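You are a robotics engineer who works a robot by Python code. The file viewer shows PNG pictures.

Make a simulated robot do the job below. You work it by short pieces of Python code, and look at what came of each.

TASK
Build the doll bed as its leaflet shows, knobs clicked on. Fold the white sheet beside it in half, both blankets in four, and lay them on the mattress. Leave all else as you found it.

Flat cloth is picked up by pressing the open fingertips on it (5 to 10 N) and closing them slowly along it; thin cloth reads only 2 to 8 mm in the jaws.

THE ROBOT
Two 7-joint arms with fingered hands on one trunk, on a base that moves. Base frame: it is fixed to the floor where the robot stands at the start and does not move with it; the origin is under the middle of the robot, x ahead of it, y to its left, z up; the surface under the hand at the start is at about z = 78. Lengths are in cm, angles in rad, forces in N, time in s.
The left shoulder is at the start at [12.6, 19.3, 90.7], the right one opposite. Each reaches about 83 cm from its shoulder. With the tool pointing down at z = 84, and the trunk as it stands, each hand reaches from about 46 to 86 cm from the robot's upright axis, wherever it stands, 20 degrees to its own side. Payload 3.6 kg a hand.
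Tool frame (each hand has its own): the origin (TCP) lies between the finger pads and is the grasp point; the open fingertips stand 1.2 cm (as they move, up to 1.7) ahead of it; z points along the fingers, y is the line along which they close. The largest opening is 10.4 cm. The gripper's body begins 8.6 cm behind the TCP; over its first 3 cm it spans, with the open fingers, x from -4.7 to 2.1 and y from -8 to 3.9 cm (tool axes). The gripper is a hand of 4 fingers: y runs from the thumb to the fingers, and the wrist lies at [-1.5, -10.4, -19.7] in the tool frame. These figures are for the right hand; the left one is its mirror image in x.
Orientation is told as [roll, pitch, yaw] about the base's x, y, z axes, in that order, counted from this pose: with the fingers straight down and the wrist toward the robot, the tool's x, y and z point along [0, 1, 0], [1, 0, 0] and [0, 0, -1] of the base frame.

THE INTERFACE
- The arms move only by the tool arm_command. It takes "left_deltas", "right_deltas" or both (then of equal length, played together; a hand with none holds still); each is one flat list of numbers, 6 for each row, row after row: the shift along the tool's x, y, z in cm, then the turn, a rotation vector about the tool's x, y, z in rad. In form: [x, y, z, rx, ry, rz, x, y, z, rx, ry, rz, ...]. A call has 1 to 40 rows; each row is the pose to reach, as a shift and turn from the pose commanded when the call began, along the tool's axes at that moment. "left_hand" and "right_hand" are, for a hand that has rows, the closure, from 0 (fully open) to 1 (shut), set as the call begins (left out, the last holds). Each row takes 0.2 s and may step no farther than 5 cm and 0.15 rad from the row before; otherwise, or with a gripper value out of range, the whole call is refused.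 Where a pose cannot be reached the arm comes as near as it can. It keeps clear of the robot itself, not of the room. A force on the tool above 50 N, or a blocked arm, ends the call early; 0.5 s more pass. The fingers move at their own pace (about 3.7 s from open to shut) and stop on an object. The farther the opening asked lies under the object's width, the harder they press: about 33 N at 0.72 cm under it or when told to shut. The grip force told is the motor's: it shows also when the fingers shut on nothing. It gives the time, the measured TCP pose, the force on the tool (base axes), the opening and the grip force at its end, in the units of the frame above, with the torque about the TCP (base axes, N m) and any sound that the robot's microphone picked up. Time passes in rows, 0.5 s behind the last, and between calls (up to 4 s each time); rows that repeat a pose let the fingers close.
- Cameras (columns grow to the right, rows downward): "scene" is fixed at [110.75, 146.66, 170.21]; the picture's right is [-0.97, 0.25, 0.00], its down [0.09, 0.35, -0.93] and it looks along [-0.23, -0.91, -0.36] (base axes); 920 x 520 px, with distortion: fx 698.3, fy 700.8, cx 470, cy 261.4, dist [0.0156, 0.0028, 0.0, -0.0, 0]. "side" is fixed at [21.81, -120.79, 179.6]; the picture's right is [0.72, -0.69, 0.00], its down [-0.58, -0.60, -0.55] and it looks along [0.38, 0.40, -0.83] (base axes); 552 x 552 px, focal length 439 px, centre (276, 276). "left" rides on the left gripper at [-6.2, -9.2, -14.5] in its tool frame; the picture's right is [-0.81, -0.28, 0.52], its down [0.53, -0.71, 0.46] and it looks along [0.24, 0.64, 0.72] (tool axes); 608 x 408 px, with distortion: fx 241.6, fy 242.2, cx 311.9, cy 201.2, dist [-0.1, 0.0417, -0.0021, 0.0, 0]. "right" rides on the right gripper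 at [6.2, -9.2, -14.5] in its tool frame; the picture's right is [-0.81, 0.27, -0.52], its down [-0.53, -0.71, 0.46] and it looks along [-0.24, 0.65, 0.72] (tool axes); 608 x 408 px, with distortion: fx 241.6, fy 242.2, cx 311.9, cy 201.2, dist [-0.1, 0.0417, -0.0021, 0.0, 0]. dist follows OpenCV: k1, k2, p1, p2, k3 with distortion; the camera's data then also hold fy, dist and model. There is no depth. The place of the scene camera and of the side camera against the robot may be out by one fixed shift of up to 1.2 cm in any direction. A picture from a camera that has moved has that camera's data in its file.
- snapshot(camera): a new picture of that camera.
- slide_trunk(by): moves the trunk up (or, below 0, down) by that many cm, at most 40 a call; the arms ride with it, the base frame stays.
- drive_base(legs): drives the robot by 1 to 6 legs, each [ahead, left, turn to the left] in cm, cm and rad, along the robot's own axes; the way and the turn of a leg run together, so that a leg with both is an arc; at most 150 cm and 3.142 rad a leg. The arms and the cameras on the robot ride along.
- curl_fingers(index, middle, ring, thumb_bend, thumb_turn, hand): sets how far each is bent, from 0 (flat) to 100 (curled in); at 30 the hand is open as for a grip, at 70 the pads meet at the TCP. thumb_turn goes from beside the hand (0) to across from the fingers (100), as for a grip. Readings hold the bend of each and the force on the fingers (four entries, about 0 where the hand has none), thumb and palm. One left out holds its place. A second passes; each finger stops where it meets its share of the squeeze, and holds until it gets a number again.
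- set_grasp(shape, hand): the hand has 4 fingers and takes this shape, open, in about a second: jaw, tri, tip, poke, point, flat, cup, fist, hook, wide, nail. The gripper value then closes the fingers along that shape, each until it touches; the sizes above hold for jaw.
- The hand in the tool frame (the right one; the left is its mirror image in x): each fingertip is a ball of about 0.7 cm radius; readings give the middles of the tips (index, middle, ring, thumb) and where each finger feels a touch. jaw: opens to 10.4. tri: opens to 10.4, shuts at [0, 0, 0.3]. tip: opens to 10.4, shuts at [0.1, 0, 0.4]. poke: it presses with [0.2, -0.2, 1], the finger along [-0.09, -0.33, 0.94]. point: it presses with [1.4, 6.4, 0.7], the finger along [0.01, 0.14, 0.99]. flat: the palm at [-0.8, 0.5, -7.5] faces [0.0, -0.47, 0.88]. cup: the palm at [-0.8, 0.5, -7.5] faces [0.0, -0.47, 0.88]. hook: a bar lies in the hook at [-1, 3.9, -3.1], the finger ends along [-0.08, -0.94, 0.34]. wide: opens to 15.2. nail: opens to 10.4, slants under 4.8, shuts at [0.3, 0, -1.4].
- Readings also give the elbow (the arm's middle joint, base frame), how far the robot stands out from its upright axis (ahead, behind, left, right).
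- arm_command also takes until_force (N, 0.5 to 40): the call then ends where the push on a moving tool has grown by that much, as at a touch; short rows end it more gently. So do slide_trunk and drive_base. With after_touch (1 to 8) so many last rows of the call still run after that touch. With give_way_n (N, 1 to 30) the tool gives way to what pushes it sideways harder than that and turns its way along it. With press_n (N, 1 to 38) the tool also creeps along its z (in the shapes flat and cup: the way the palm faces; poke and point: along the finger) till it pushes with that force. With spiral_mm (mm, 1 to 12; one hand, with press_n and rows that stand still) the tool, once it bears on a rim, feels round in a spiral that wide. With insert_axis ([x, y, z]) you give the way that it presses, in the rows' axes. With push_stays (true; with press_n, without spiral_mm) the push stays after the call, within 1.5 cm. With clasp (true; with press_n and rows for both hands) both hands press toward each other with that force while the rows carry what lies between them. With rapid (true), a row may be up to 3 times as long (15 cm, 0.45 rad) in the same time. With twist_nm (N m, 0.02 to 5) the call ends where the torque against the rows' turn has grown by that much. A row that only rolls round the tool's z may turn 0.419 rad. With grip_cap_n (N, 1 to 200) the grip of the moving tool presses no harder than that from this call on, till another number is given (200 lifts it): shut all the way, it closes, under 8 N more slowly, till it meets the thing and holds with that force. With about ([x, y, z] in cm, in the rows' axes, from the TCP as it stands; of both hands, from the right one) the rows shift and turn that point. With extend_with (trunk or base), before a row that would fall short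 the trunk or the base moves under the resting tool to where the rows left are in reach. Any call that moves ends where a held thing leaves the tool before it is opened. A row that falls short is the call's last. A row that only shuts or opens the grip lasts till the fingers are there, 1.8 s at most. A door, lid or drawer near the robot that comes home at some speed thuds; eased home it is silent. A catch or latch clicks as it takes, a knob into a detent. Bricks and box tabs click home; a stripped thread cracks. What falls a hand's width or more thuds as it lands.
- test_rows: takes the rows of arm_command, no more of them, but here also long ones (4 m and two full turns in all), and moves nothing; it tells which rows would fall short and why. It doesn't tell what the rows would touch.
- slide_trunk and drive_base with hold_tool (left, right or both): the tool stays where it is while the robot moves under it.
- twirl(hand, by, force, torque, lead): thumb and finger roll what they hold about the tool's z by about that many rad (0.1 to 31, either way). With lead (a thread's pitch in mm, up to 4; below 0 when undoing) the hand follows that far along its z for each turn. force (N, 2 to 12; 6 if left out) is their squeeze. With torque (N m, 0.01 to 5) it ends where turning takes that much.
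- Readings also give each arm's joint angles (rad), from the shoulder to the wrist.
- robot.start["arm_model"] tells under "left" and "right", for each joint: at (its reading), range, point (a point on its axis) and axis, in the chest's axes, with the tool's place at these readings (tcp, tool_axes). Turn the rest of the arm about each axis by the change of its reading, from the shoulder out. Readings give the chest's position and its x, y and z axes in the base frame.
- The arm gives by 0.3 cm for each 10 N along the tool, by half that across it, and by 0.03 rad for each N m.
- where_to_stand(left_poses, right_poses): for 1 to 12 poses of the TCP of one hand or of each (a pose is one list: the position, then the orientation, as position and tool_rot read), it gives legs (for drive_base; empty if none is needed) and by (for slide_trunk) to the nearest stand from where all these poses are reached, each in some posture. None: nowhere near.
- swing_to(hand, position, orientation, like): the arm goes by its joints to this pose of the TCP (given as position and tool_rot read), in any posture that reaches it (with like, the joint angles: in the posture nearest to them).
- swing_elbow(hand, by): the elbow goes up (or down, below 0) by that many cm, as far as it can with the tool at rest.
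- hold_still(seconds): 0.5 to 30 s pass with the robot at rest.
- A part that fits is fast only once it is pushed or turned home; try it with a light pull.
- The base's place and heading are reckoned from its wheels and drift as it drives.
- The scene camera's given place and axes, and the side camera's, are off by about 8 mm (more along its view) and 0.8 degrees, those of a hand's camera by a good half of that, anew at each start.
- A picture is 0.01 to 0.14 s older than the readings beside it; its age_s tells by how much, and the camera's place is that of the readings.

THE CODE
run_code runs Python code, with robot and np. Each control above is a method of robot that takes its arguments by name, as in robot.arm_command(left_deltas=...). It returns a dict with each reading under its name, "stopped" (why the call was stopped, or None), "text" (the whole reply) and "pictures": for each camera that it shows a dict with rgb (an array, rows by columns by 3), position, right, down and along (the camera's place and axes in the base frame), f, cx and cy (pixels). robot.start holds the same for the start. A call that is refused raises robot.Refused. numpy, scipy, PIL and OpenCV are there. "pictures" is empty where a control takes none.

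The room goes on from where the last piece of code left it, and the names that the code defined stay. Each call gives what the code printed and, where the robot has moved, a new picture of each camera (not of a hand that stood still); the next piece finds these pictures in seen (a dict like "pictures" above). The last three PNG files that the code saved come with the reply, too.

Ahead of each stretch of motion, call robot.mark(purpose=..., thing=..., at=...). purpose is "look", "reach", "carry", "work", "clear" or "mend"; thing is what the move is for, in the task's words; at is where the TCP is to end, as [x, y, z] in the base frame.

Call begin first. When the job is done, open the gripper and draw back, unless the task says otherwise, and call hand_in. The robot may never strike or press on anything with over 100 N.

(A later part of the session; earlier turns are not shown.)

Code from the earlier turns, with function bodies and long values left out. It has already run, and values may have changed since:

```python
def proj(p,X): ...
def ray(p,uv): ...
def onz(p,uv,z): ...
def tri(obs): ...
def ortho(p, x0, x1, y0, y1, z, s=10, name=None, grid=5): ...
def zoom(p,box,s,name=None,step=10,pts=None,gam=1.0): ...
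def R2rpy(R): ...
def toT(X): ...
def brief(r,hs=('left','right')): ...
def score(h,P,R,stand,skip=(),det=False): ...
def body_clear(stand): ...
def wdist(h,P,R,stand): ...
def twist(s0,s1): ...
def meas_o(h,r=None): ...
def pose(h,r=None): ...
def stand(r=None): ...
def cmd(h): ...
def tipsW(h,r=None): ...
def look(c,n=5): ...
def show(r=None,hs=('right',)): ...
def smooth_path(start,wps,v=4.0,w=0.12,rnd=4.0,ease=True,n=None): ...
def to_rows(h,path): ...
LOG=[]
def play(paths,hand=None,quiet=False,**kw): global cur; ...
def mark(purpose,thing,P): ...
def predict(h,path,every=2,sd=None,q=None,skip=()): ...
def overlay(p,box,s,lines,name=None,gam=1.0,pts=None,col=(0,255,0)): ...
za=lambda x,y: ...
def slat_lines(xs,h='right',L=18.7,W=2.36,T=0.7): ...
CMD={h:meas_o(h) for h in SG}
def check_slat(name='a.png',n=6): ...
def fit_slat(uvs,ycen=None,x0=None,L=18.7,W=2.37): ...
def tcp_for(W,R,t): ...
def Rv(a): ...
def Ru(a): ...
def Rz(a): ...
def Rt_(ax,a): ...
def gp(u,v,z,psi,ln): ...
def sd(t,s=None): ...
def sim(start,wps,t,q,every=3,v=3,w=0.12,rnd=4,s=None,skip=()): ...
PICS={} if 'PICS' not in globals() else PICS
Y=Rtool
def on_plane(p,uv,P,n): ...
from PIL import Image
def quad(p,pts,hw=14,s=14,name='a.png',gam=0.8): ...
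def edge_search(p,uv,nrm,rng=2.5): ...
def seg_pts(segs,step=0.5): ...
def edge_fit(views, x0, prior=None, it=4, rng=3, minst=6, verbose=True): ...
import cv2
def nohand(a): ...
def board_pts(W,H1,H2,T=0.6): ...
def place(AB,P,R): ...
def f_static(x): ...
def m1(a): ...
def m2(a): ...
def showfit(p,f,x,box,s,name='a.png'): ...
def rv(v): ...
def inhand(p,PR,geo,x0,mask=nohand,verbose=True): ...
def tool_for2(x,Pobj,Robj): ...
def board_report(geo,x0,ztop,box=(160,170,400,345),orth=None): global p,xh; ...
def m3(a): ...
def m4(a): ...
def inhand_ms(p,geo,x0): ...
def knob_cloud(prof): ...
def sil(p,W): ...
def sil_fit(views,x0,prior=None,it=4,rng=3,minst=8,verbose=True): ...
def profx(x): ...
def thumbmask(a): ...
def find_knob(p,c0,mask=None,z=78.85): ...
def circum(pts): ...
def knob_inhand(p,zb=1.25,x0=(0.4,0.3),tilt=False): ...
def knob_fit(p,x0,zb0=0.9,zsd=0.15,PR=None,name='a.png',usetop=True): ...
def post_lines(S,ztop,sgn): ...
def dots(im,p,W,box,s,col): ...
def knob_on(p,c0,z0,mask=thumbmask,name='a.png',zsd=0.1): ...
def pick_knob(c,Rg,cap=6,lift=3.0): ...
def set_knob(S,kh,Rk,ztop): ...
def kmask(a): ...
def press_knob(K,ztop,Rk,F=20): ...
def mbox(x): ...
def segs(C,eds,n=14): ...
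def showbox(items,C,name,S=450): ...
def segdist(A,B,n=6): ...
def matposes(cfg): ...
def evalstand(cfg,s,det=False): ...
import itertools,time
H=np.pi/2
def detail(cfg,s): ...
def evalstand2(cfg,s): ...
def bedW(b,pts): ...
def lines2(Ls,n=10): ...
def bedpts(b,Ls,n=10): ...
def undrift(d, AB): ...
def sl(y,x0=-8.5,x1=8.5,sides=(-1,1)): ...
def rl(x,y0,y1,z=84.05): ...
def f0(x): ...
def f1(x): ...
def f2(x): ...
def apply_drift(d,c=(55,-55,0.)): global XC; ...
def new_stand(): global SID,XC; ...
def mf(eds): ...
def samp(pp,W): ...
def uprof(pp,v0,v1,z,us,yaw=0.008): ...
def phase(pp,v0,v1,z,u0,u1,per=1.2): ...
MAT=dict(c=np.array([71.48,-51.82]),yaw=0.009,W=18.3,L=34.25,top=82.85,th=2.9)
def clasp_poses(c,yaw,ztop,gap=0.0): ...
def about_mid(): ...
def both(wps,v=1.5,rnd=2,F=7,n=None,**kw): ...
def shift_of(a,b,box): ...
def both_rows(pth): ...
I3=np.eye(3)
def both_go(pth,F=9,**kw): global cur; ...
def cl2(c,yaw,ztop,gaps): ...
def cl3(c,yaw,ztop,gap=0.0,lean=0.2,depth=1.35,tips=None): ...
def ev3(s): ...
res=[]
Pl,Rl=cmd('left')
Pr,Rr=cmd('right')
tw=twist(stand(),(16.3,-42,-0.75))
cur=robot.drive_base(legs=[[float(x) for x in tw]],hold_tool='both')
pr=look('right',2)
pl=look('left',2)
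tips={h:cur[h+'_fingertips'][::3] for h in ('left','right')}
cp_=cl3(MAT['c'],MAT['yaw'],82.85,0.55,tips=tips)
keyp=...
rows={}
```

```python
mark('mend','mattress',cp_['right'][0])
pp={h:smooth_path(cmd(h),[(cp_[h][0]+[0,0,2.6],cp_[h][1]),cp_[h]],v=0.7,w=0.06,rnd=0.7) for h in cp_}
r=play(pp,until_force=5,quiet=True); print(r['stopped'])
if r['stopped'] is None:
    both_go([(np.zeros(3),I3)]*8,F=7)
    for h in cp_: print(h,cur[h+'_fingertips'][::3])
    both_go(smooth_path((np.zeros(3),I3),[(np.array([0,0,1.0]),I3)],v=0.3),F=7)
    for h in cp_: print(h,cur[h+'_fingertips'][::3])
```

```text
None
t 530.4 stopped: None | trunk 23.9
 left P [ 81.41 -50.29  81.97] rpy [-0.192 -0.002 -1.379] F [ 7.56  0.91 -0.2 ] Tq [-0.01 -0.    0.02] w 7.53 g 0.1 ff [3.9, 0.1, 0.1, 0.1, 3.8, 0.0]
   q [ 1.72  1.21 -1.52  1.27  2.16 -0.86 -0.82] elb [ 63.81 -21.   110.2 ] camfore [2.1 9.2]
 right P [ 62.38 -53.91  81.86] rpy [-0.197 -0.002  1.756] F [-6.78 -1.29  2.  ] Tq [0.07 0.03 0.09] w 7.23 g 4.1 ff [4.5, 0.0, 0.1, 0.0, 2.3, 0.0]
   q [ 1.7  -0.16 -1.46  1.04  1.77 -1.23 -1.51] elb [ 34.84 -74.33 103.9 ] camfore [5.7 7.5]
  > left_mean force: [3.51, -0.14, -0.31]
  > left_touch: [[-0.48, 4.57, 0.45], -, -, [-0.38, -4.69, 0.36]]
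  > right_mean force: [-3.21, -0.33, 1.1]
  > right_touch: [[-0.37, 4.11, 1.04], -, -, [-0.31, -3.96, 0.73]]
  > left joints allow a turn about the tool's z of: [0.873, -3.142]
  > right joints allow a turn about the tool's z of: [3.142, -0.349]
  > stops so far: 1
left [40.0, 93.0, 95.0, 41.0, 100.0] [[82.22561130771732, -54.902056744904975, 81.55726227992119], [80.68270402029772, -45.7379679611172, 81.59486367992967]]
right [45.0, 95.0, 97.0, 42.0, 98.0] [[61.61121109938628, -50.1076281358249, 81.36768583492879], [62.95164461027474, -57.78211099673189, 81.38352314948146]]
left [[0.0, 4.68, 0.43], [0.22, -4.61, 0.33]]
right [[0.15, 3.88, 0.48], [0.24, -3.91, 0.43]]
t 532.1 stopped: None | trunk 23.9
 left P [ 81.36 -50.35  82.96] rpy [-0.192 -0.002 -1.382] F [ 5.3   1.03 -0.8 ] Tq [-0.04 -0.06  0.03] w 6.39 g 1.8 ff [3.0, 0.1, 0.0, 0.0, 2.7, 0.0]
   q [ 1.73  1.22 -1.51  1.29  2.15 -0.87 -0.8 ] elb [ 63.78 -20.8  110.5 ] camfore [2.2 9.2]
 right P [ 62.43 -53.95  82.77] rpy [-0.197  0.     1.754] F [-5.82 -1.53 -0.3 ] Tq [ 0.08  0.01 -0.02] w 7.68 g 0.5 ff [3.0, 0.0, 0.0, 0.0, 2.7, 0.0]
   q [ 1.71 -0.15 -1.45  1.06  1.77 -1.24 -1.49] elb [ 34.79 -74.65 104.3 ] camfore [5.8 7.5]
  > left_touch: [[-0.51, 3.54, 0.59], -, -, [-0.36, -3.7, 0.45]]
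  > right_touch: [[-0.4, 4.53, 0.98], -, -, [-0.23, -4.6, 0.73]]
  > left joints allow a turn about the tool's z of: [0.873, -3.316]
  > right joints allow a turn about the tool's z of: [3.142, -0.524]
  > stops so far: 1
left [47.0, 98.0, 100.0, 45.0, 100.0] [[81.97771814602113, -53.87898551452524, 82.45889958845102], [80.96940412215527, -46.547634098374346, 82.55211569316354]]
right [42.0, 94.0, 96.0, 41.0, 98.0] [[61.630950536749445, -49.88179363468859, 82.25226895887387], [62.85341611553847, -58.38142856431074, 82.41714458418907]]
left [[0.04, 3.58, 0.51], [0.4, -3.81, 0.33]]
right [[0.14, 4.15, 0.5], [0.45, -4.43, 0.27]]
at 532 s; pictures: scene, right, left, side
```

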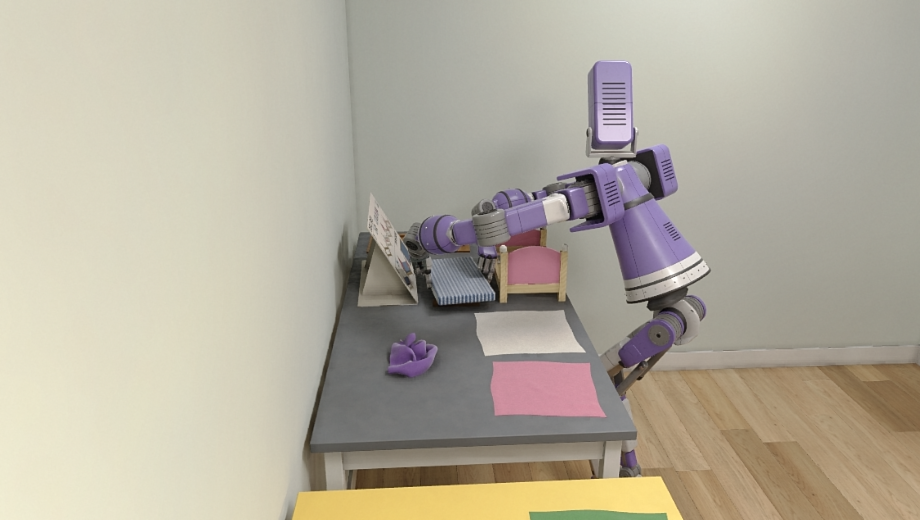

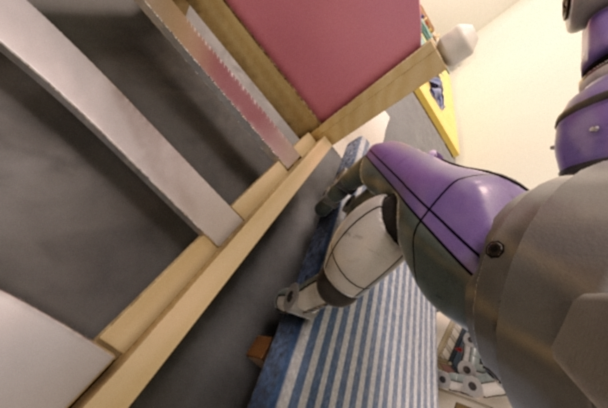

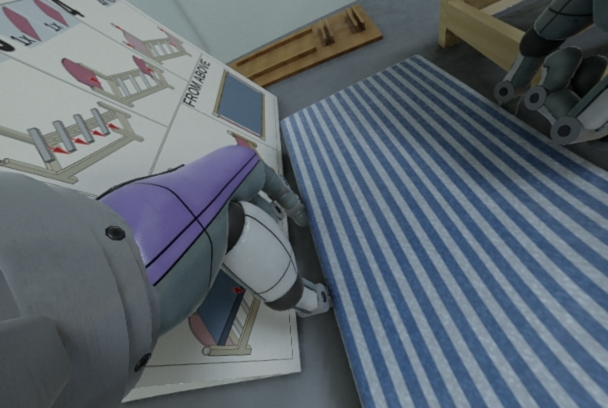

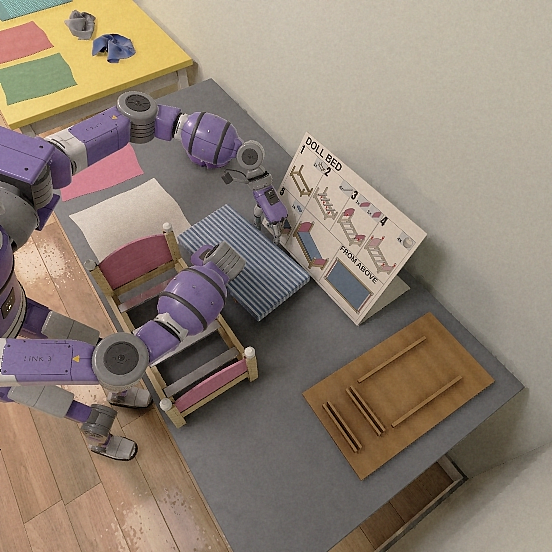

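```python
def hold_clasp(n=5,F=8,**kw):
    global cur
    a=both_rows([(np.zeros(3),I3)]*n); cur=robot.arm_command(**a,clasp=True,press_n=F,about=about_mid(),**kw); LOG.append(cur['text']); brief()
def brief():
    print('t %.1f'%cur['t'],cur['stopped'],[l for l in cur['text'].split('\n') if l.startswith('heard')])
    for h in ('left','right'):
        print('  ',h,pose(h)[0],'F',toT(cur[h+'_force']),'tips',cur[h+'_fingertips'][::3],'w',cur[h+'_width'],'g',cur[h+'_grip_force'],'ff',cur[h+'_finger forces'][::4],cur.get(h+'_touch'))
hold_clasp(4,grip_cap_n=1); hold_clasp(5); hold_clasp(5)
pl=look('left',1); ortho(pl,58,86,-72,-36,83.7,32,'a.png',1)
```

```text
t 533.2 None []
   left [ 81.35 -50.37  82.94] F [ 6.96  1.42 -0.6 ] tips [[0.17, 3.99, 0.33], [0.32, -4.0, 0.21]] w 6.84 g 1.1 ff [3.7, 3.7] [[-0.39, 4.01, 0.49], None, None, [-0.24, -4.02, 0.42]]
   right [ 62.48 -53.91  82.79] F [-6.66 -1.98 -0.4 ] tips [[0.23, 4.32, 0.51], [0.45, -4.43, 0.27]] w 7.71 g 0.7 ff [3.7, 3.7] [[-0.3, 4.63, 0.91], None, None, [-0.19, -4.62, 0.86]]
t 534.5 None []
   left [ 81.31 -50.36  82.94] F [ 8.11  1.21 -0.7 ] tips [[0.17, 3.99, 0.33], [0.32, -4.0, 0.21]] w 6.84 g 0.6 ff [4.3, 4.1] [[-0.43, 4.05, 0.48], None, None, [-0.25, -4.01, 0.42]]
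   right [ 62.51 -53.9   82.76] F [-8.26 -1.54 -0.2 ] tips [[0.23, 4.32, 0.51], [0.53, -4.39, 0.28]] w 7.71 g 0.9 ff [4.5, 4.0] [[-0.33, 4.53, 1.06], None, None, [-0.12, -4.51, 0.81]]
t 535.6 None []
   left [ 81.3  -50.35  82.92] F [ 7.93  1.08 -0.7 ] tips [[0.17, 3.99, 0.33], [0.32, -4.0, 0.21]] w 6.84 g 1.0 ff [4.2, 4.1] [[-0.4, 4.0, 0.46], None, None, [-0.31, -4.02, 0.4]]
   right [ 62.5  -53.9   82.75] F [-7.96 -1.49  0.  ] tips [[0.23, 4.32, 0.51], [0.53, -4.39, 0.28]] w 7.71 g 0.4 ff [4.4, 3.8] [[-0.25, 4.65, 0.96], None, None, [-0.07, -4.6, 0.8]]
at 536 s; pictures: scene, left, side, a.png
```

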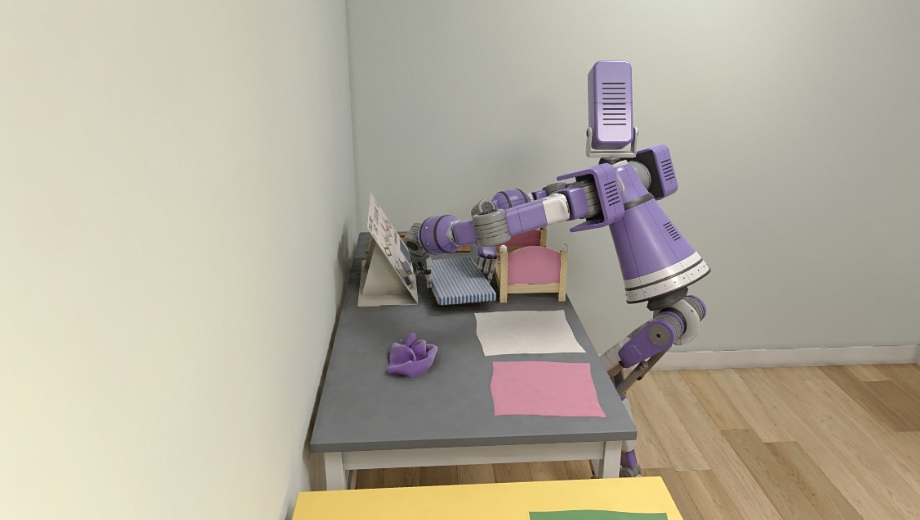

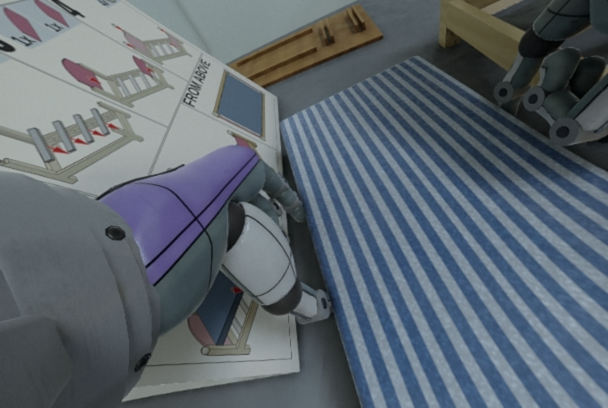

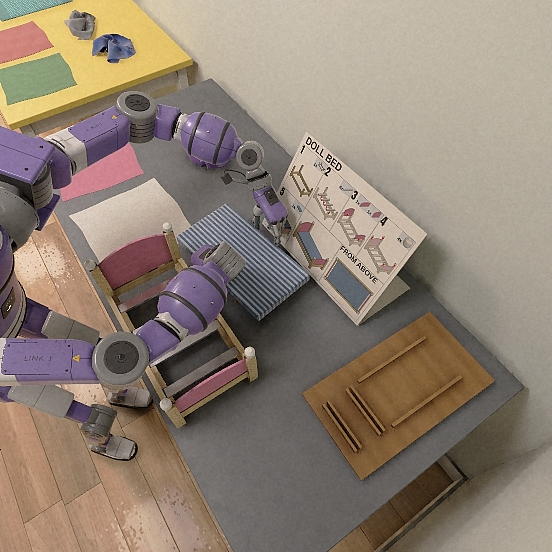

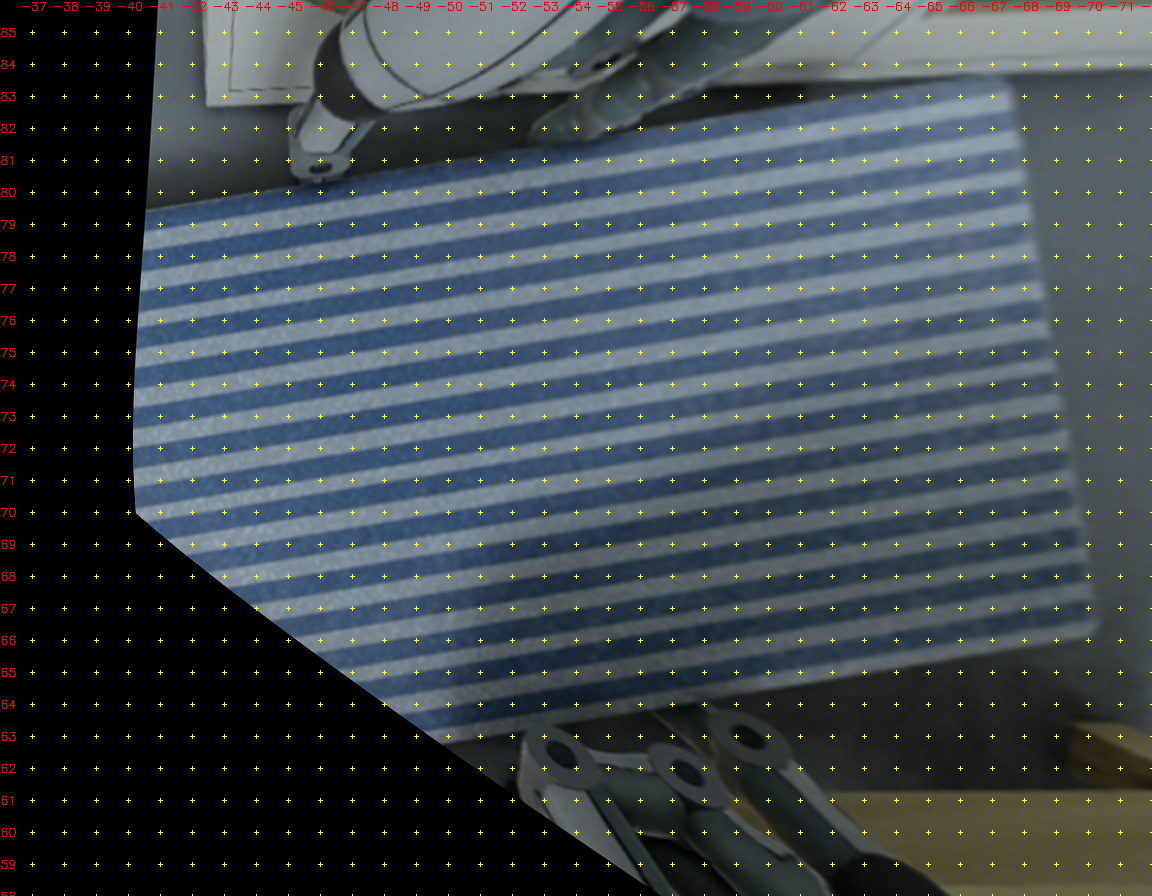

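```python
pr=look('right',1); pc=look('scene',1)
xm=[71.9,-52.0,0.16,18.3,34.25,83.6,2.9]
box=(230,120,400,400); s=4
im=zoom(pr,box,s,None,gam=0.7).astype(np.uint8).copy()
for a in proj(pr,segs(mbox(xm),[(3,0),(7,4),(0,4)],40)[0]):
    if abs(a).max()<2000: cv2.circle(im,(int((a[0]-box[0])*s),int((a[1]-box[1])*s)),1,(255,0,0),-1)
for a in proj(pr,tipsW('right')[[0,3]]): cv2.circle(im,(int((a[0]-box[0])*s),int((a[1]-box[1])*s)),3,(0,255,0),-1)
Image.fromarray(im).save('a.png')
box=(415,245,510,320); s=10
im=zoom(pc,box,s,None,gam=0.7).astype(np.uint8).copy()
for a in proj(pc,segs(mbox(xm),[(0,1),(1,2),(2,3),(3,0),(4,5)],14)[0]): cv2.circle(im,(int((a[0]-box[0])*s),int((a[1]-box[1])*s)),1,(255,0,0),-1)
Image.fromarray(im).save('b.png')
```

```text
at 536 s; pictures: a.png, b.png
```

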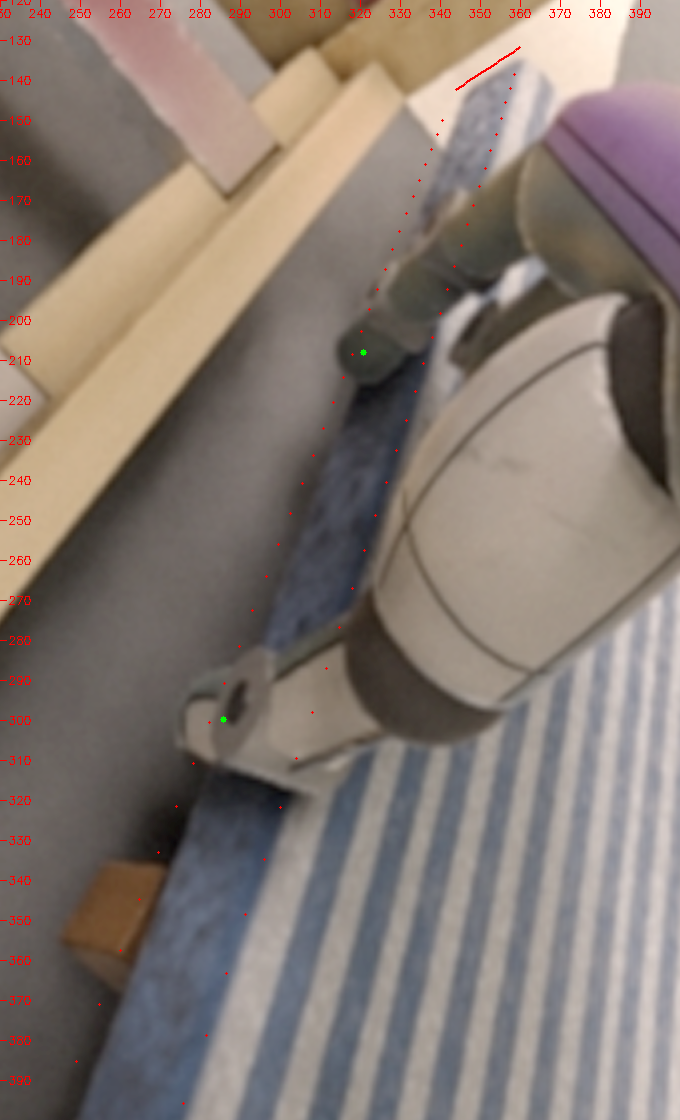

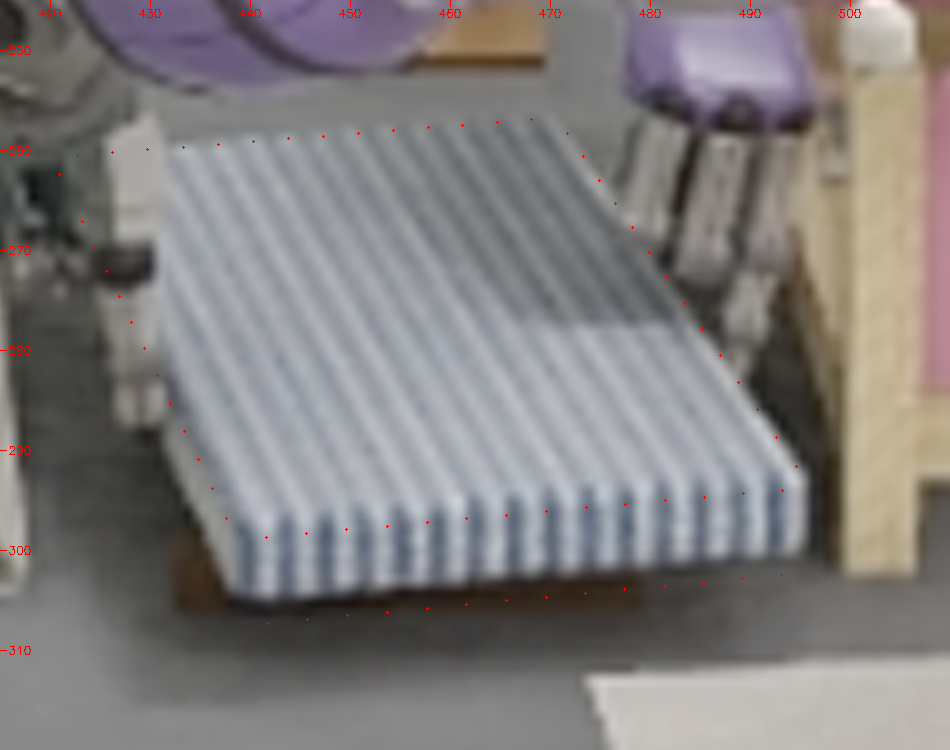

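```python
mark('carry','mattress',(37.9,-62.2,85.0))
pth=smooth_path((np.zeros(3),I3),[(np.array([0,-0.3,1.5]),Rz(-0.02)),(np.array([-1.3,-9.45,4.4]),Rz(-0.157))],v=0.5,rnd=1.5); print(len(pth))
both_go(pth,F=9); brief()
pl=look('left',1); pr=look('right',1); ps=look('side',1); pc=look('scene',1)
ortho(pl,52,84,-86,-48,87.9,30,'a.png',1); ortho(pr,50,70,-68,-38,87.9,36,'b.png',1); ortho(ps,50,86,-86,-38,87.9,20,'c.png',2)
```

```text
28
t 541.6 stopped: None | trunk 23.9
 left P [ 80.13 -61.2   87.29] rpy [-0.192 -0.004 -1.532] F [ 8.7  0.2 -0.5] Tq [-0.04 -0.03  0.04] w 6.84 g 0.7 ff [4.7, 0.0, 0.1, 0.0, 4.0, 0.1]
   q [ 1.84  0.95 -1.46  1.14  2.05 -1.02 -0.72] elb [ 65.88 -29.07 110.4 ] camfore [3.2 8.9]
 right P [ 61.15 -61.86  87.12] rpy [-0.194 -0.002  1.606] F [-8.89 -0.23 -0.5 ] Tq [0.01 0.06 0.01] w 7.71 g 1.0 ff [4.6, 0.0, 0.0, 0.1, 4.1, 0.0]
   q [ 1.76  0.06 -1.35  1.23  1.77 -1.28 -1.36] elb [ 31.41 -80.49 105.7 ] camfore [6.2 7.1]
  > left_touch: [[-0.38, 3.96, 0.55], -, -, [-0.08, -4.09, 0.34]]
  > right_touch: [[-0.17, 4.61, 1.06], -, -, [0.04, -4.61, 0.77]]
  > left joints allow a turn about the tool's z of: [0.524, -2.967]
  > right joints allow a turn about the tool's z of: [2.793, -1.222]
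  > stops so far: 1
left [43.0, 94.0, 96.0, 44.0, 100.0] [[80.36744285616021, -65.37986584986089, 86.89526629250886], [80.39994928516647, -57.23234103311852, 86.886172743122]]
right [42.0, 94.0, 96.0, 41.0, 97.0] [[60.84272683474688, -57.59275977013733, 86.55835923199102], [60.76646987656523, -66.32114392697851, 86.63832726893483]]
t 541.6 None []
   left [ 80.13 -61.2   87.29] F [ 8.7  0.2 -0.5] tips [[0.15, 4.18, 0.39], [0.49, -3.96, 0.3]] w 6.84 g 0.7 ff [4.7, 4.0] [[-0.38, 3.96, 0.55], None, None, [-0.08, -4.09, 0.34]]
   right [ 61.15 -61.86  87.12] F [-8.89 -0.23 -0.5 ] tips [[0.26, 4.27, 0.53], [0.62, -4.45, 0.36]] w 7.71 g 1.0 ff [4.6, 4.1] [[-0.17, 4.61, 1.06], None, None, [0.04, -4.61, 0.77]]
at 542 s; pictures: scene, right, left, side, a.png, b.png, c.png
```

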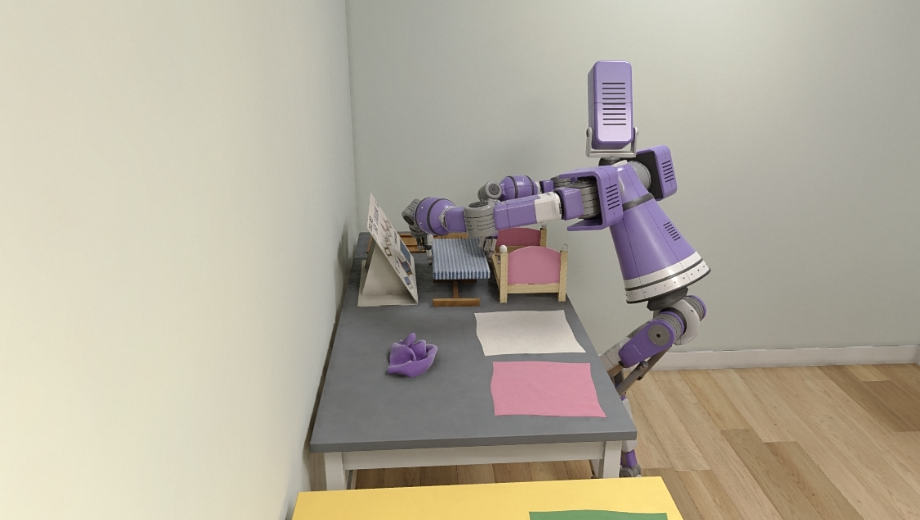

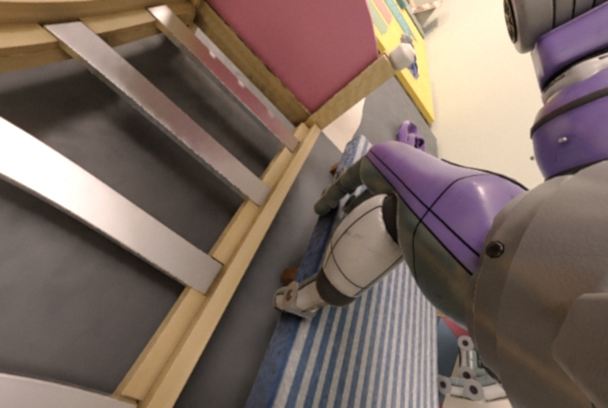

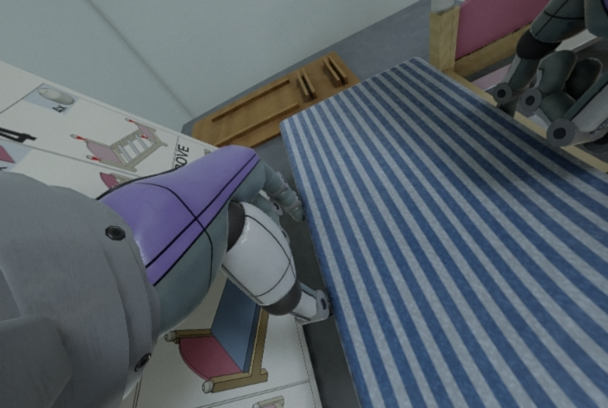

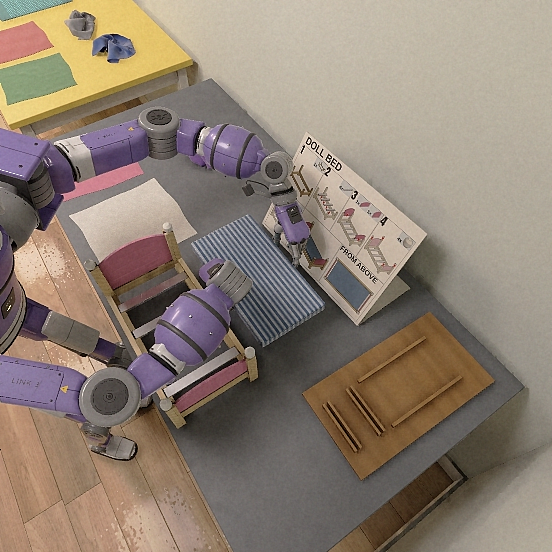

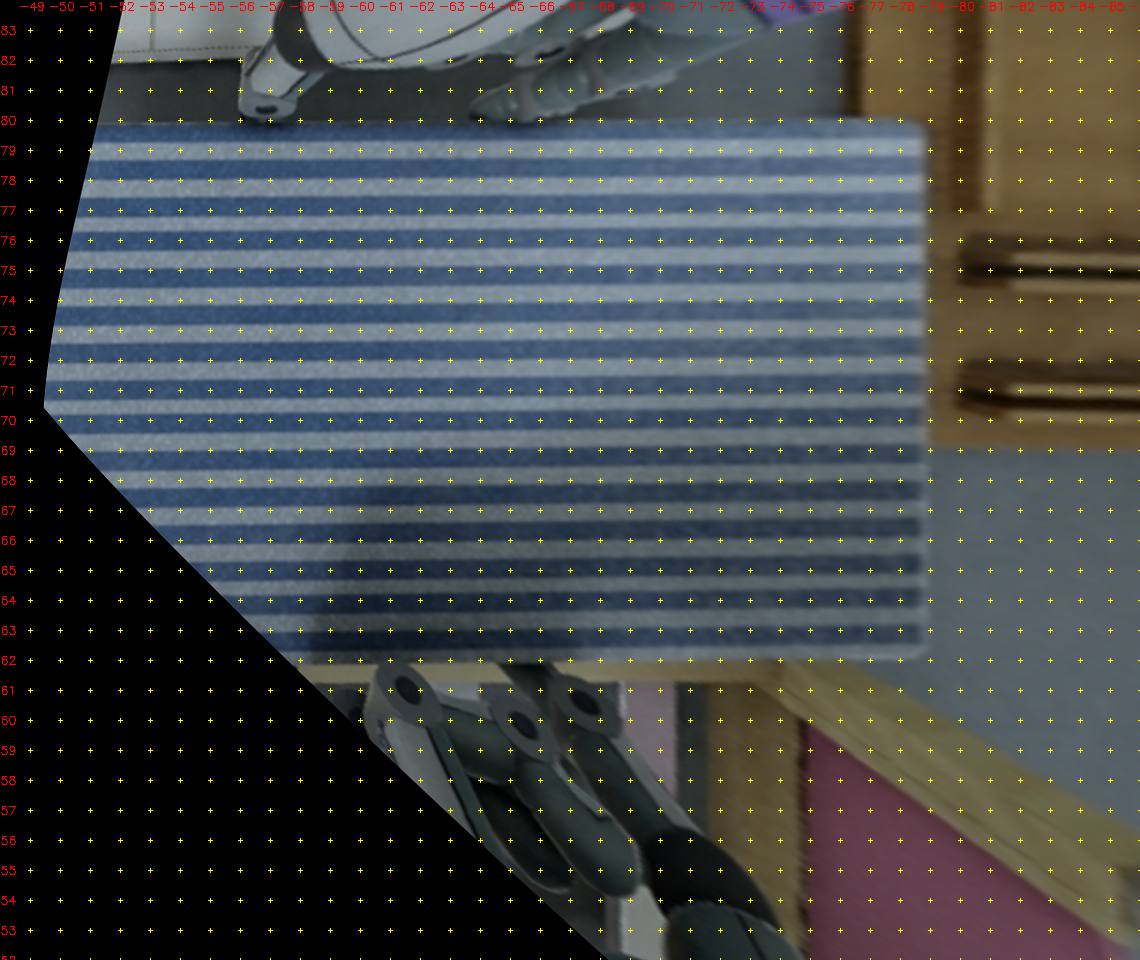

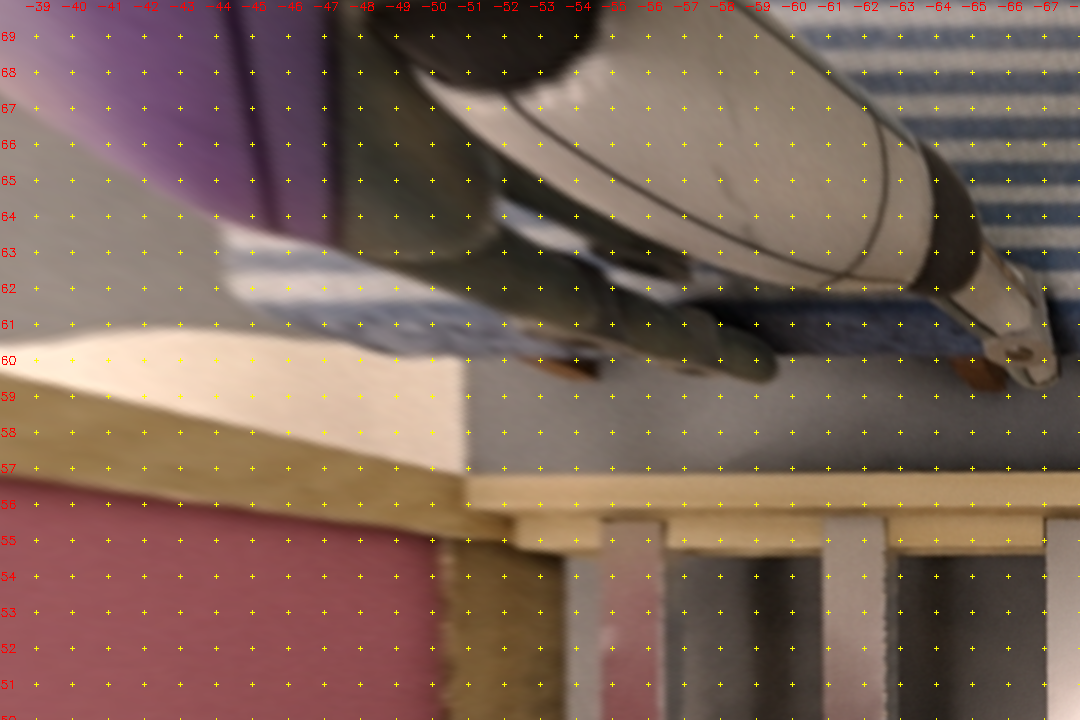

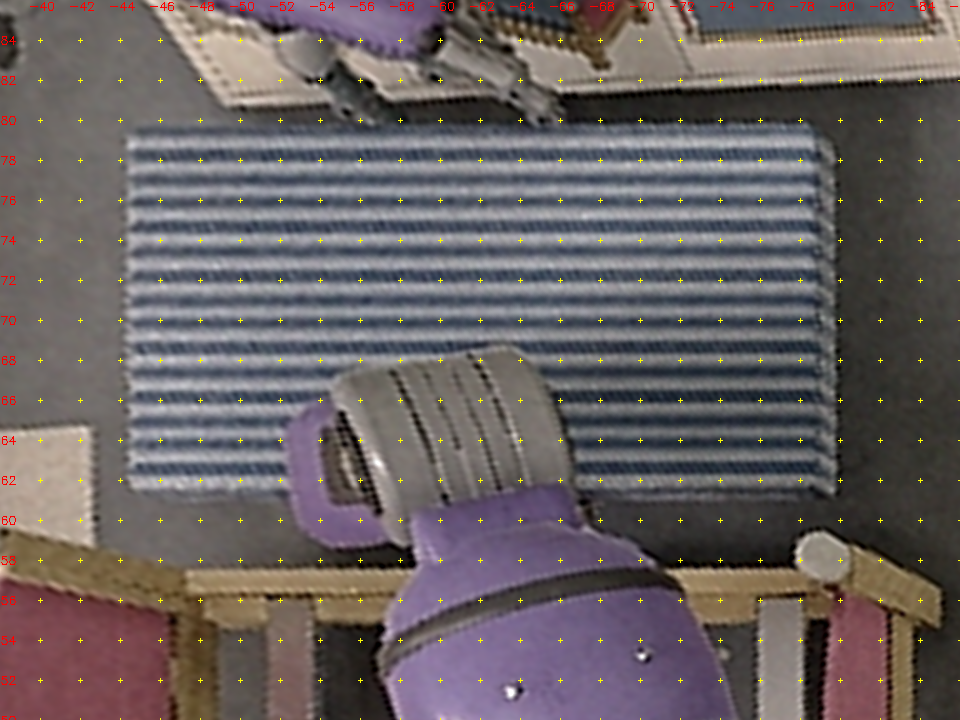

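```python
pth=smooth_path((np.zeros(3),I3),[(np.array([-2.7,-0.15,0]),I3)],v=0.5)
both_go(pth,F=8)
pl=look('left',1); pr=look('right',1); ps=look('side',1); pc=look('scene',1)
a=zoom(pr,(300,60,400,180),7,None,gam=0.7); b=zoom(pl,(380,20,480,140),7,None,gam=0.7)
Image.fromarray(np.hstack([a,b]).astype(np.uint8)).save('a.png')
a=zoom(ps,(160,220,210,280),14,None,gam=0.8); b=zoom(ps,(230,325,280,385),14,None,gam=0.8)
Image.fromarray(np.hstack([a,b]).astype(np.uint8)).save('b.png')
print(pr['position'],pl['position'])
```

```text
t 543.7 stopped: None | trunk 23.9
 left P [ 77.43 -61.32  87.33] rpy [-0.194 -0.004 -1.534] F [ 8.58  0.28 -0.6 ] Tq [-0.04 -0.03  0.03] w 6.84 g 0.9 ff [4.4, 0.0, 0.1, 0.0, 4.1, 0.0]
   q [ 1.84  1.01 -1.47  1.31  2.   -0.96 -0.62] elb [ 65.68 -27.28 110.6 ] camfore [2.3 9.2]
 right P [ 58.42 -61.96  87.14] rpy [-0.194 -0.002  1.604] F [-8.45 -0.46 -0.5 ] Tq [0.05 0.12 0.03] w 7.71 g 0.8 ff [4.4, 0.1, 0.0, 0.0, 4.3, 0.1]
   q [ 1.74  0.15 -1.35  1.4   1.75 -1.26 -1.29] elb [ 29.29 -82.36 105.1 ] camfore [6.1 7.2]
  > left_touch: [[-0.41, 4.06, 0.49], -, -, [-0.12, -4.12, 0.3]]
  > right_touch: [[-0.29, 4.59, 1.02], -, -, [-0.01, -4.63, 0.84]]
  > left joints allow a turn about the tool's z of: [0.873, -3.142]
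  > right joints allow a turn about the tool's z of: [2.618, -2.094]
  > stops so far: 1
left [43.0, 94.0, 96.0, 44.0, 100.0] [[77.66061549635258, -65.49854215176254, 86.93512147088114], [77.70946320265446, -57.35109973399206, 86.92532602789346]]
right [42.0, 94.0, 96.0, 41.0, 97.0] [[58.192199975189226, -57.66315720167226, 86.57228940264025], [58.132606114702895, -66.41031340468847, 86.68936600930223]]
[ 49.43 -71.66 100.69] [ 73.72 -52.24 103.36]
at 544 s; pictures: scene, right, left, side, a.png, b.png
```

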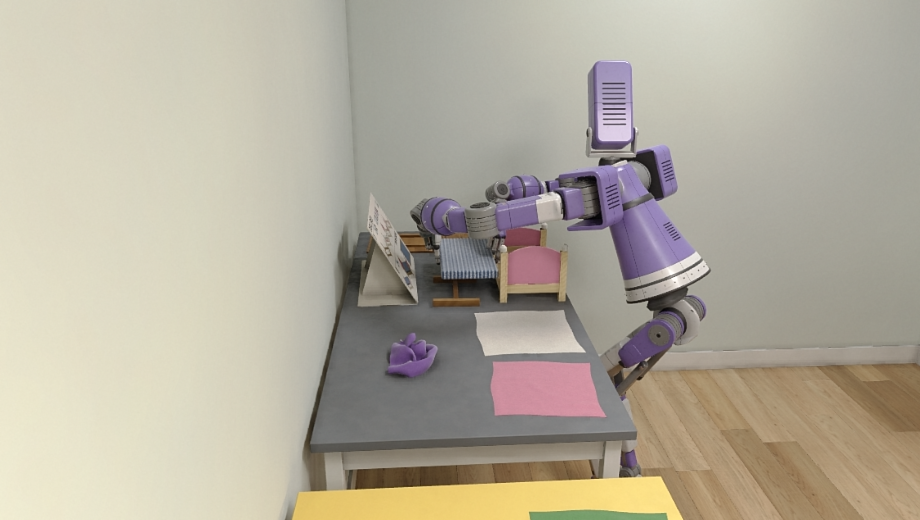

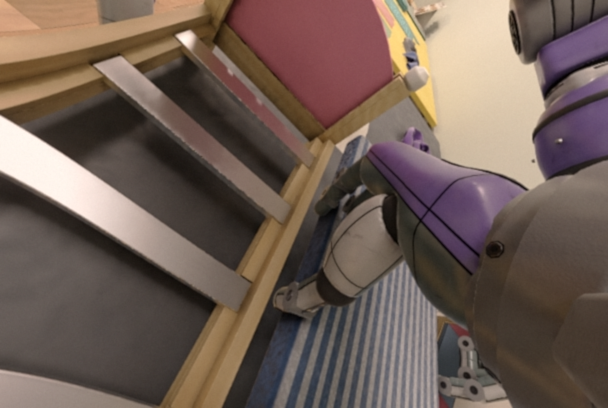

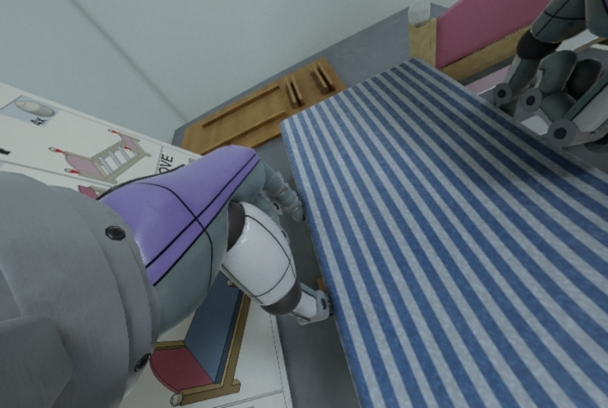

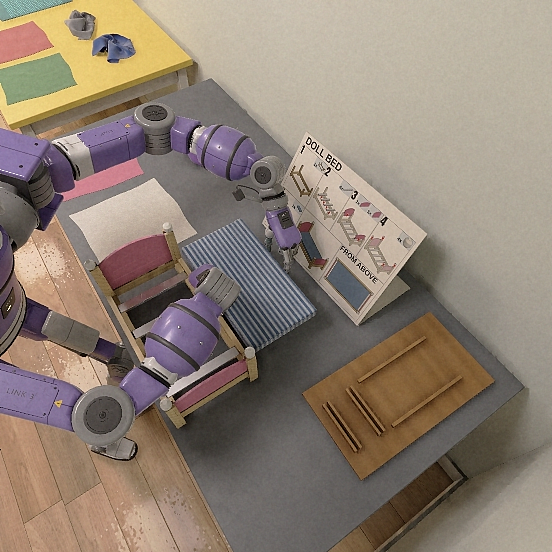

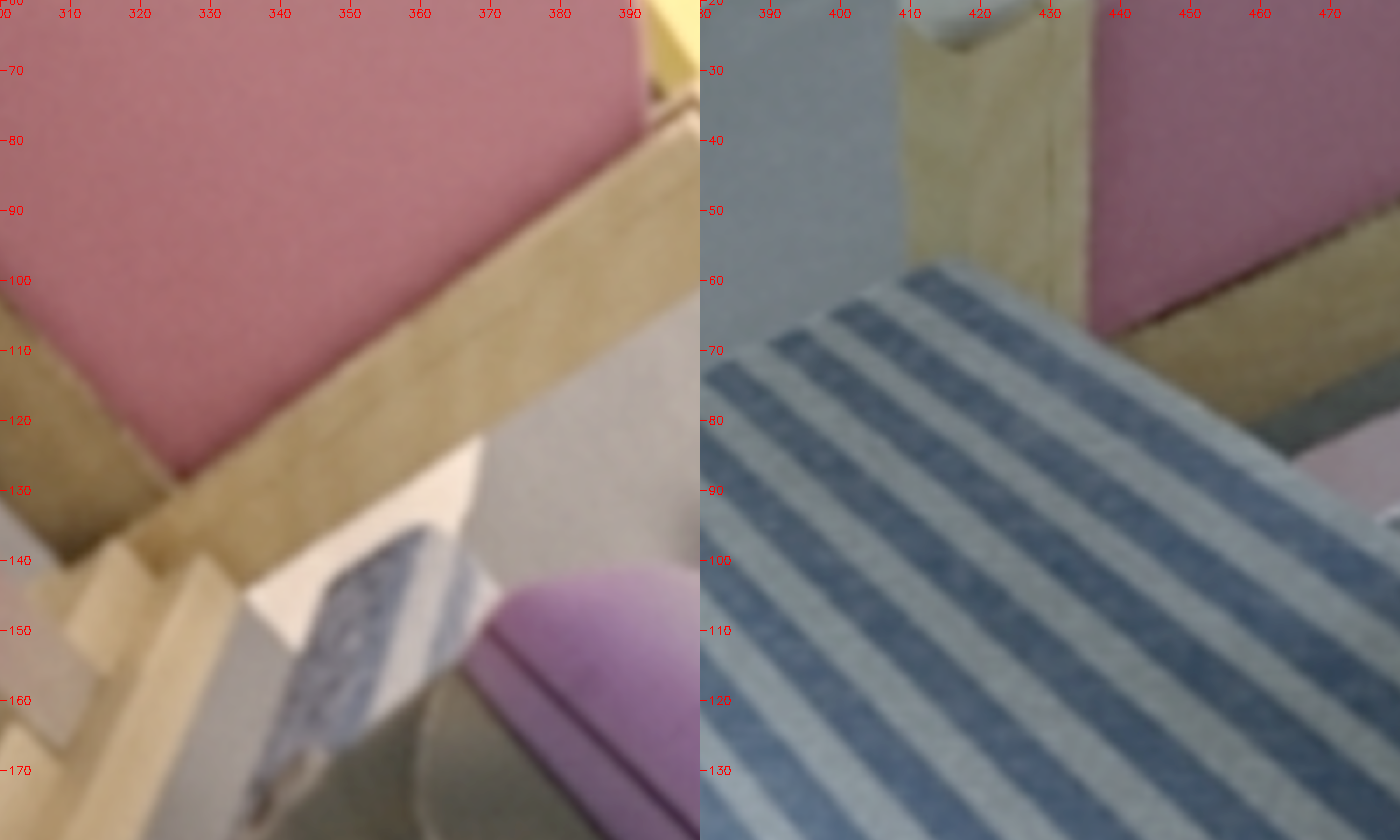

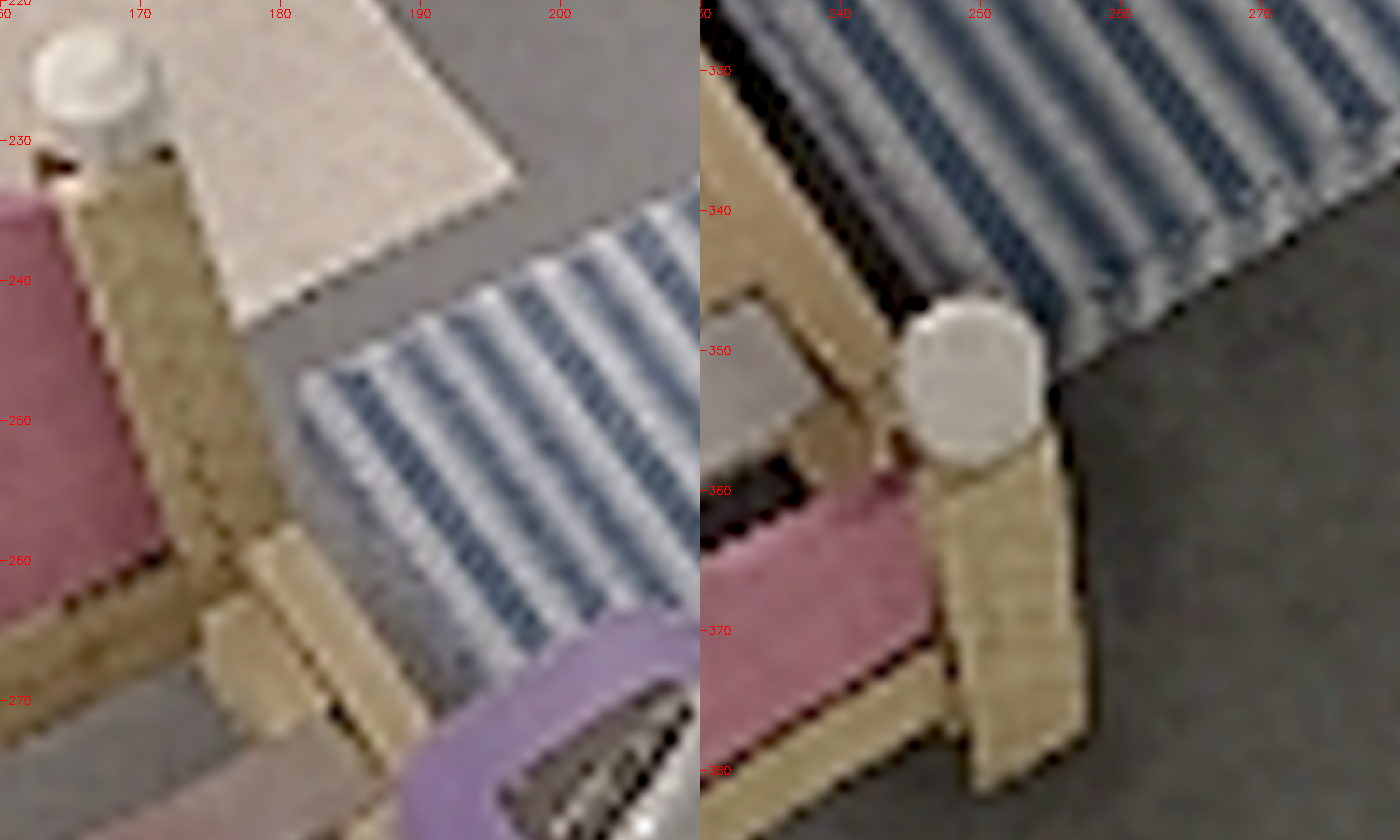

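```python
print('rail/post',tri([(pr,(334.3,144.5)),(ps,(181,257.3))]), onz(pr,[(334.3,144.5)],84.05), onz(ps,[(181,257.3)],84.05))
print('mat head corner',tri([(pr,(361,134.7)),(ps,(181.5,246.5))]))
for z in (87.8,88.0,88.2,88.4):
    print(z,onz(pr,[(361,134.7)],z),onz(ps,[(181.5,246.5)],z),'foot L',onz(pl,[(414.5,57),(380,72)],z)[:,:2].tolist())
# post edges in left camera
for uv in ((418.5,45),(435.7,45),(409,45)):
    d=ray(pl,[uv])[0]; o=pl['position']
    print(uv,[ (round(uu,2),np.round(o+d*(uu-o[0])/d[0],2)) for uu in (58.35,56.1)])
ortho(ps,52,82,-84,-40,88.1,26,'a.png',1)
zoom(pc,(435,232,505,285),14,'b.png',gam=0.7)
for z in (87.7,88.1,88.5): print(proj(pc,np.array([[58.7,-45,z],[77,-45,z],[77,-79.2,z],[58.7,-45,z-2.9]])).tolist())
print(proj(PICS['m_c'],mbox([71.48,-51.82,0.009,18.3,34.25,82.85,2.9])[[0,1,2,4]]).tolist())
zoom(PICS['m_c'],(425,255,495,308),14,'c.png',gam=0.7)
```

```text
rail/post (array([ 58.19, -44.3 ,  83.83]), [array([-0.1, -0.2]), array([ 0.1, -0. ])]) [[ 58.1  -44.68  84.05]] [[ 58.12 -44.46  84.05]]
mat head corner (array([ 59.22, -44.  ,  87.51]), [array([-0., -0.]), array([ 0., -0.])])
87.8 [[ 59.01 -44.61  87.8 ]] [[ 59.16 -44.22  87.8 ]] foot L [[59.49079783463347, -79.06210932235754], [63.75889082870631, -79.3228037916702]]
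88.0 [[ 58.86 -45.03  88.  ]] [[ 59.12 -44.38  88.  ]] foot L [[59.67370243371315, -78.71730714569905], [63.88693416907597, -78.9746506976945]]
88.2 [[ 58.71 -45.45  88.2 ]] [[ 59.08 -44.54  88.2 ]] foot L [[59.85660703279284, -78.37250496904056], [64.01497750944563, -78.62649760371882]]
88.4 [[ 58.56 -45.87  88.4 ]] [[ 59.04 -44.69  88.4 ]] foot L [[60.039511631872514, -78.02770279238207], [64.14302084981529, -78.27834450974314]]
(418.5, 45) [(58.35, array([ 58.35, -80.15,  88.35])), (56.1, array([ 56.1 , -84.24,  86.16]))]
(435.7, 45) [(58.35, array([ 58.35, -76.67,  89.39])), (56.1, array([ 56.1 , -80.24,  87.35]))]
(409, 45) [(58.35, array([ 58.35, -82.47,  87.66])), (56.1, array([ 56.1 , -86.89,  85.37]))]
[[497.900399769034, 271.5449639759723], [441.1879584492028, 272.8715598085829], [437.90344557073706, 238.5650240626146], [497.73868419625427, 279.90249287915526]]
[[497.92282994992763, 270.3862719395024], [441.17491982309355, 271.70702868668343], [437.8901571229128, 237.52686410359382], [497.76089590997367, 278.7541998467447]]
[[497.945290538593, 269.22613325713496], [441.16186232843745, 270.5410356352433], [437.8768518003223, 236.48755653508192], [497.7831375508804, 277.6044817208309]]
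[[490.1557309017643, 298.39045265205306], [431.28673154836747, 300.1435105954217], [428.29800450198104, 261.15264245015027], [490.02445906258697, 306.9329464651749]]
at 544 s; pictures: a.png, b.png, c.png
```

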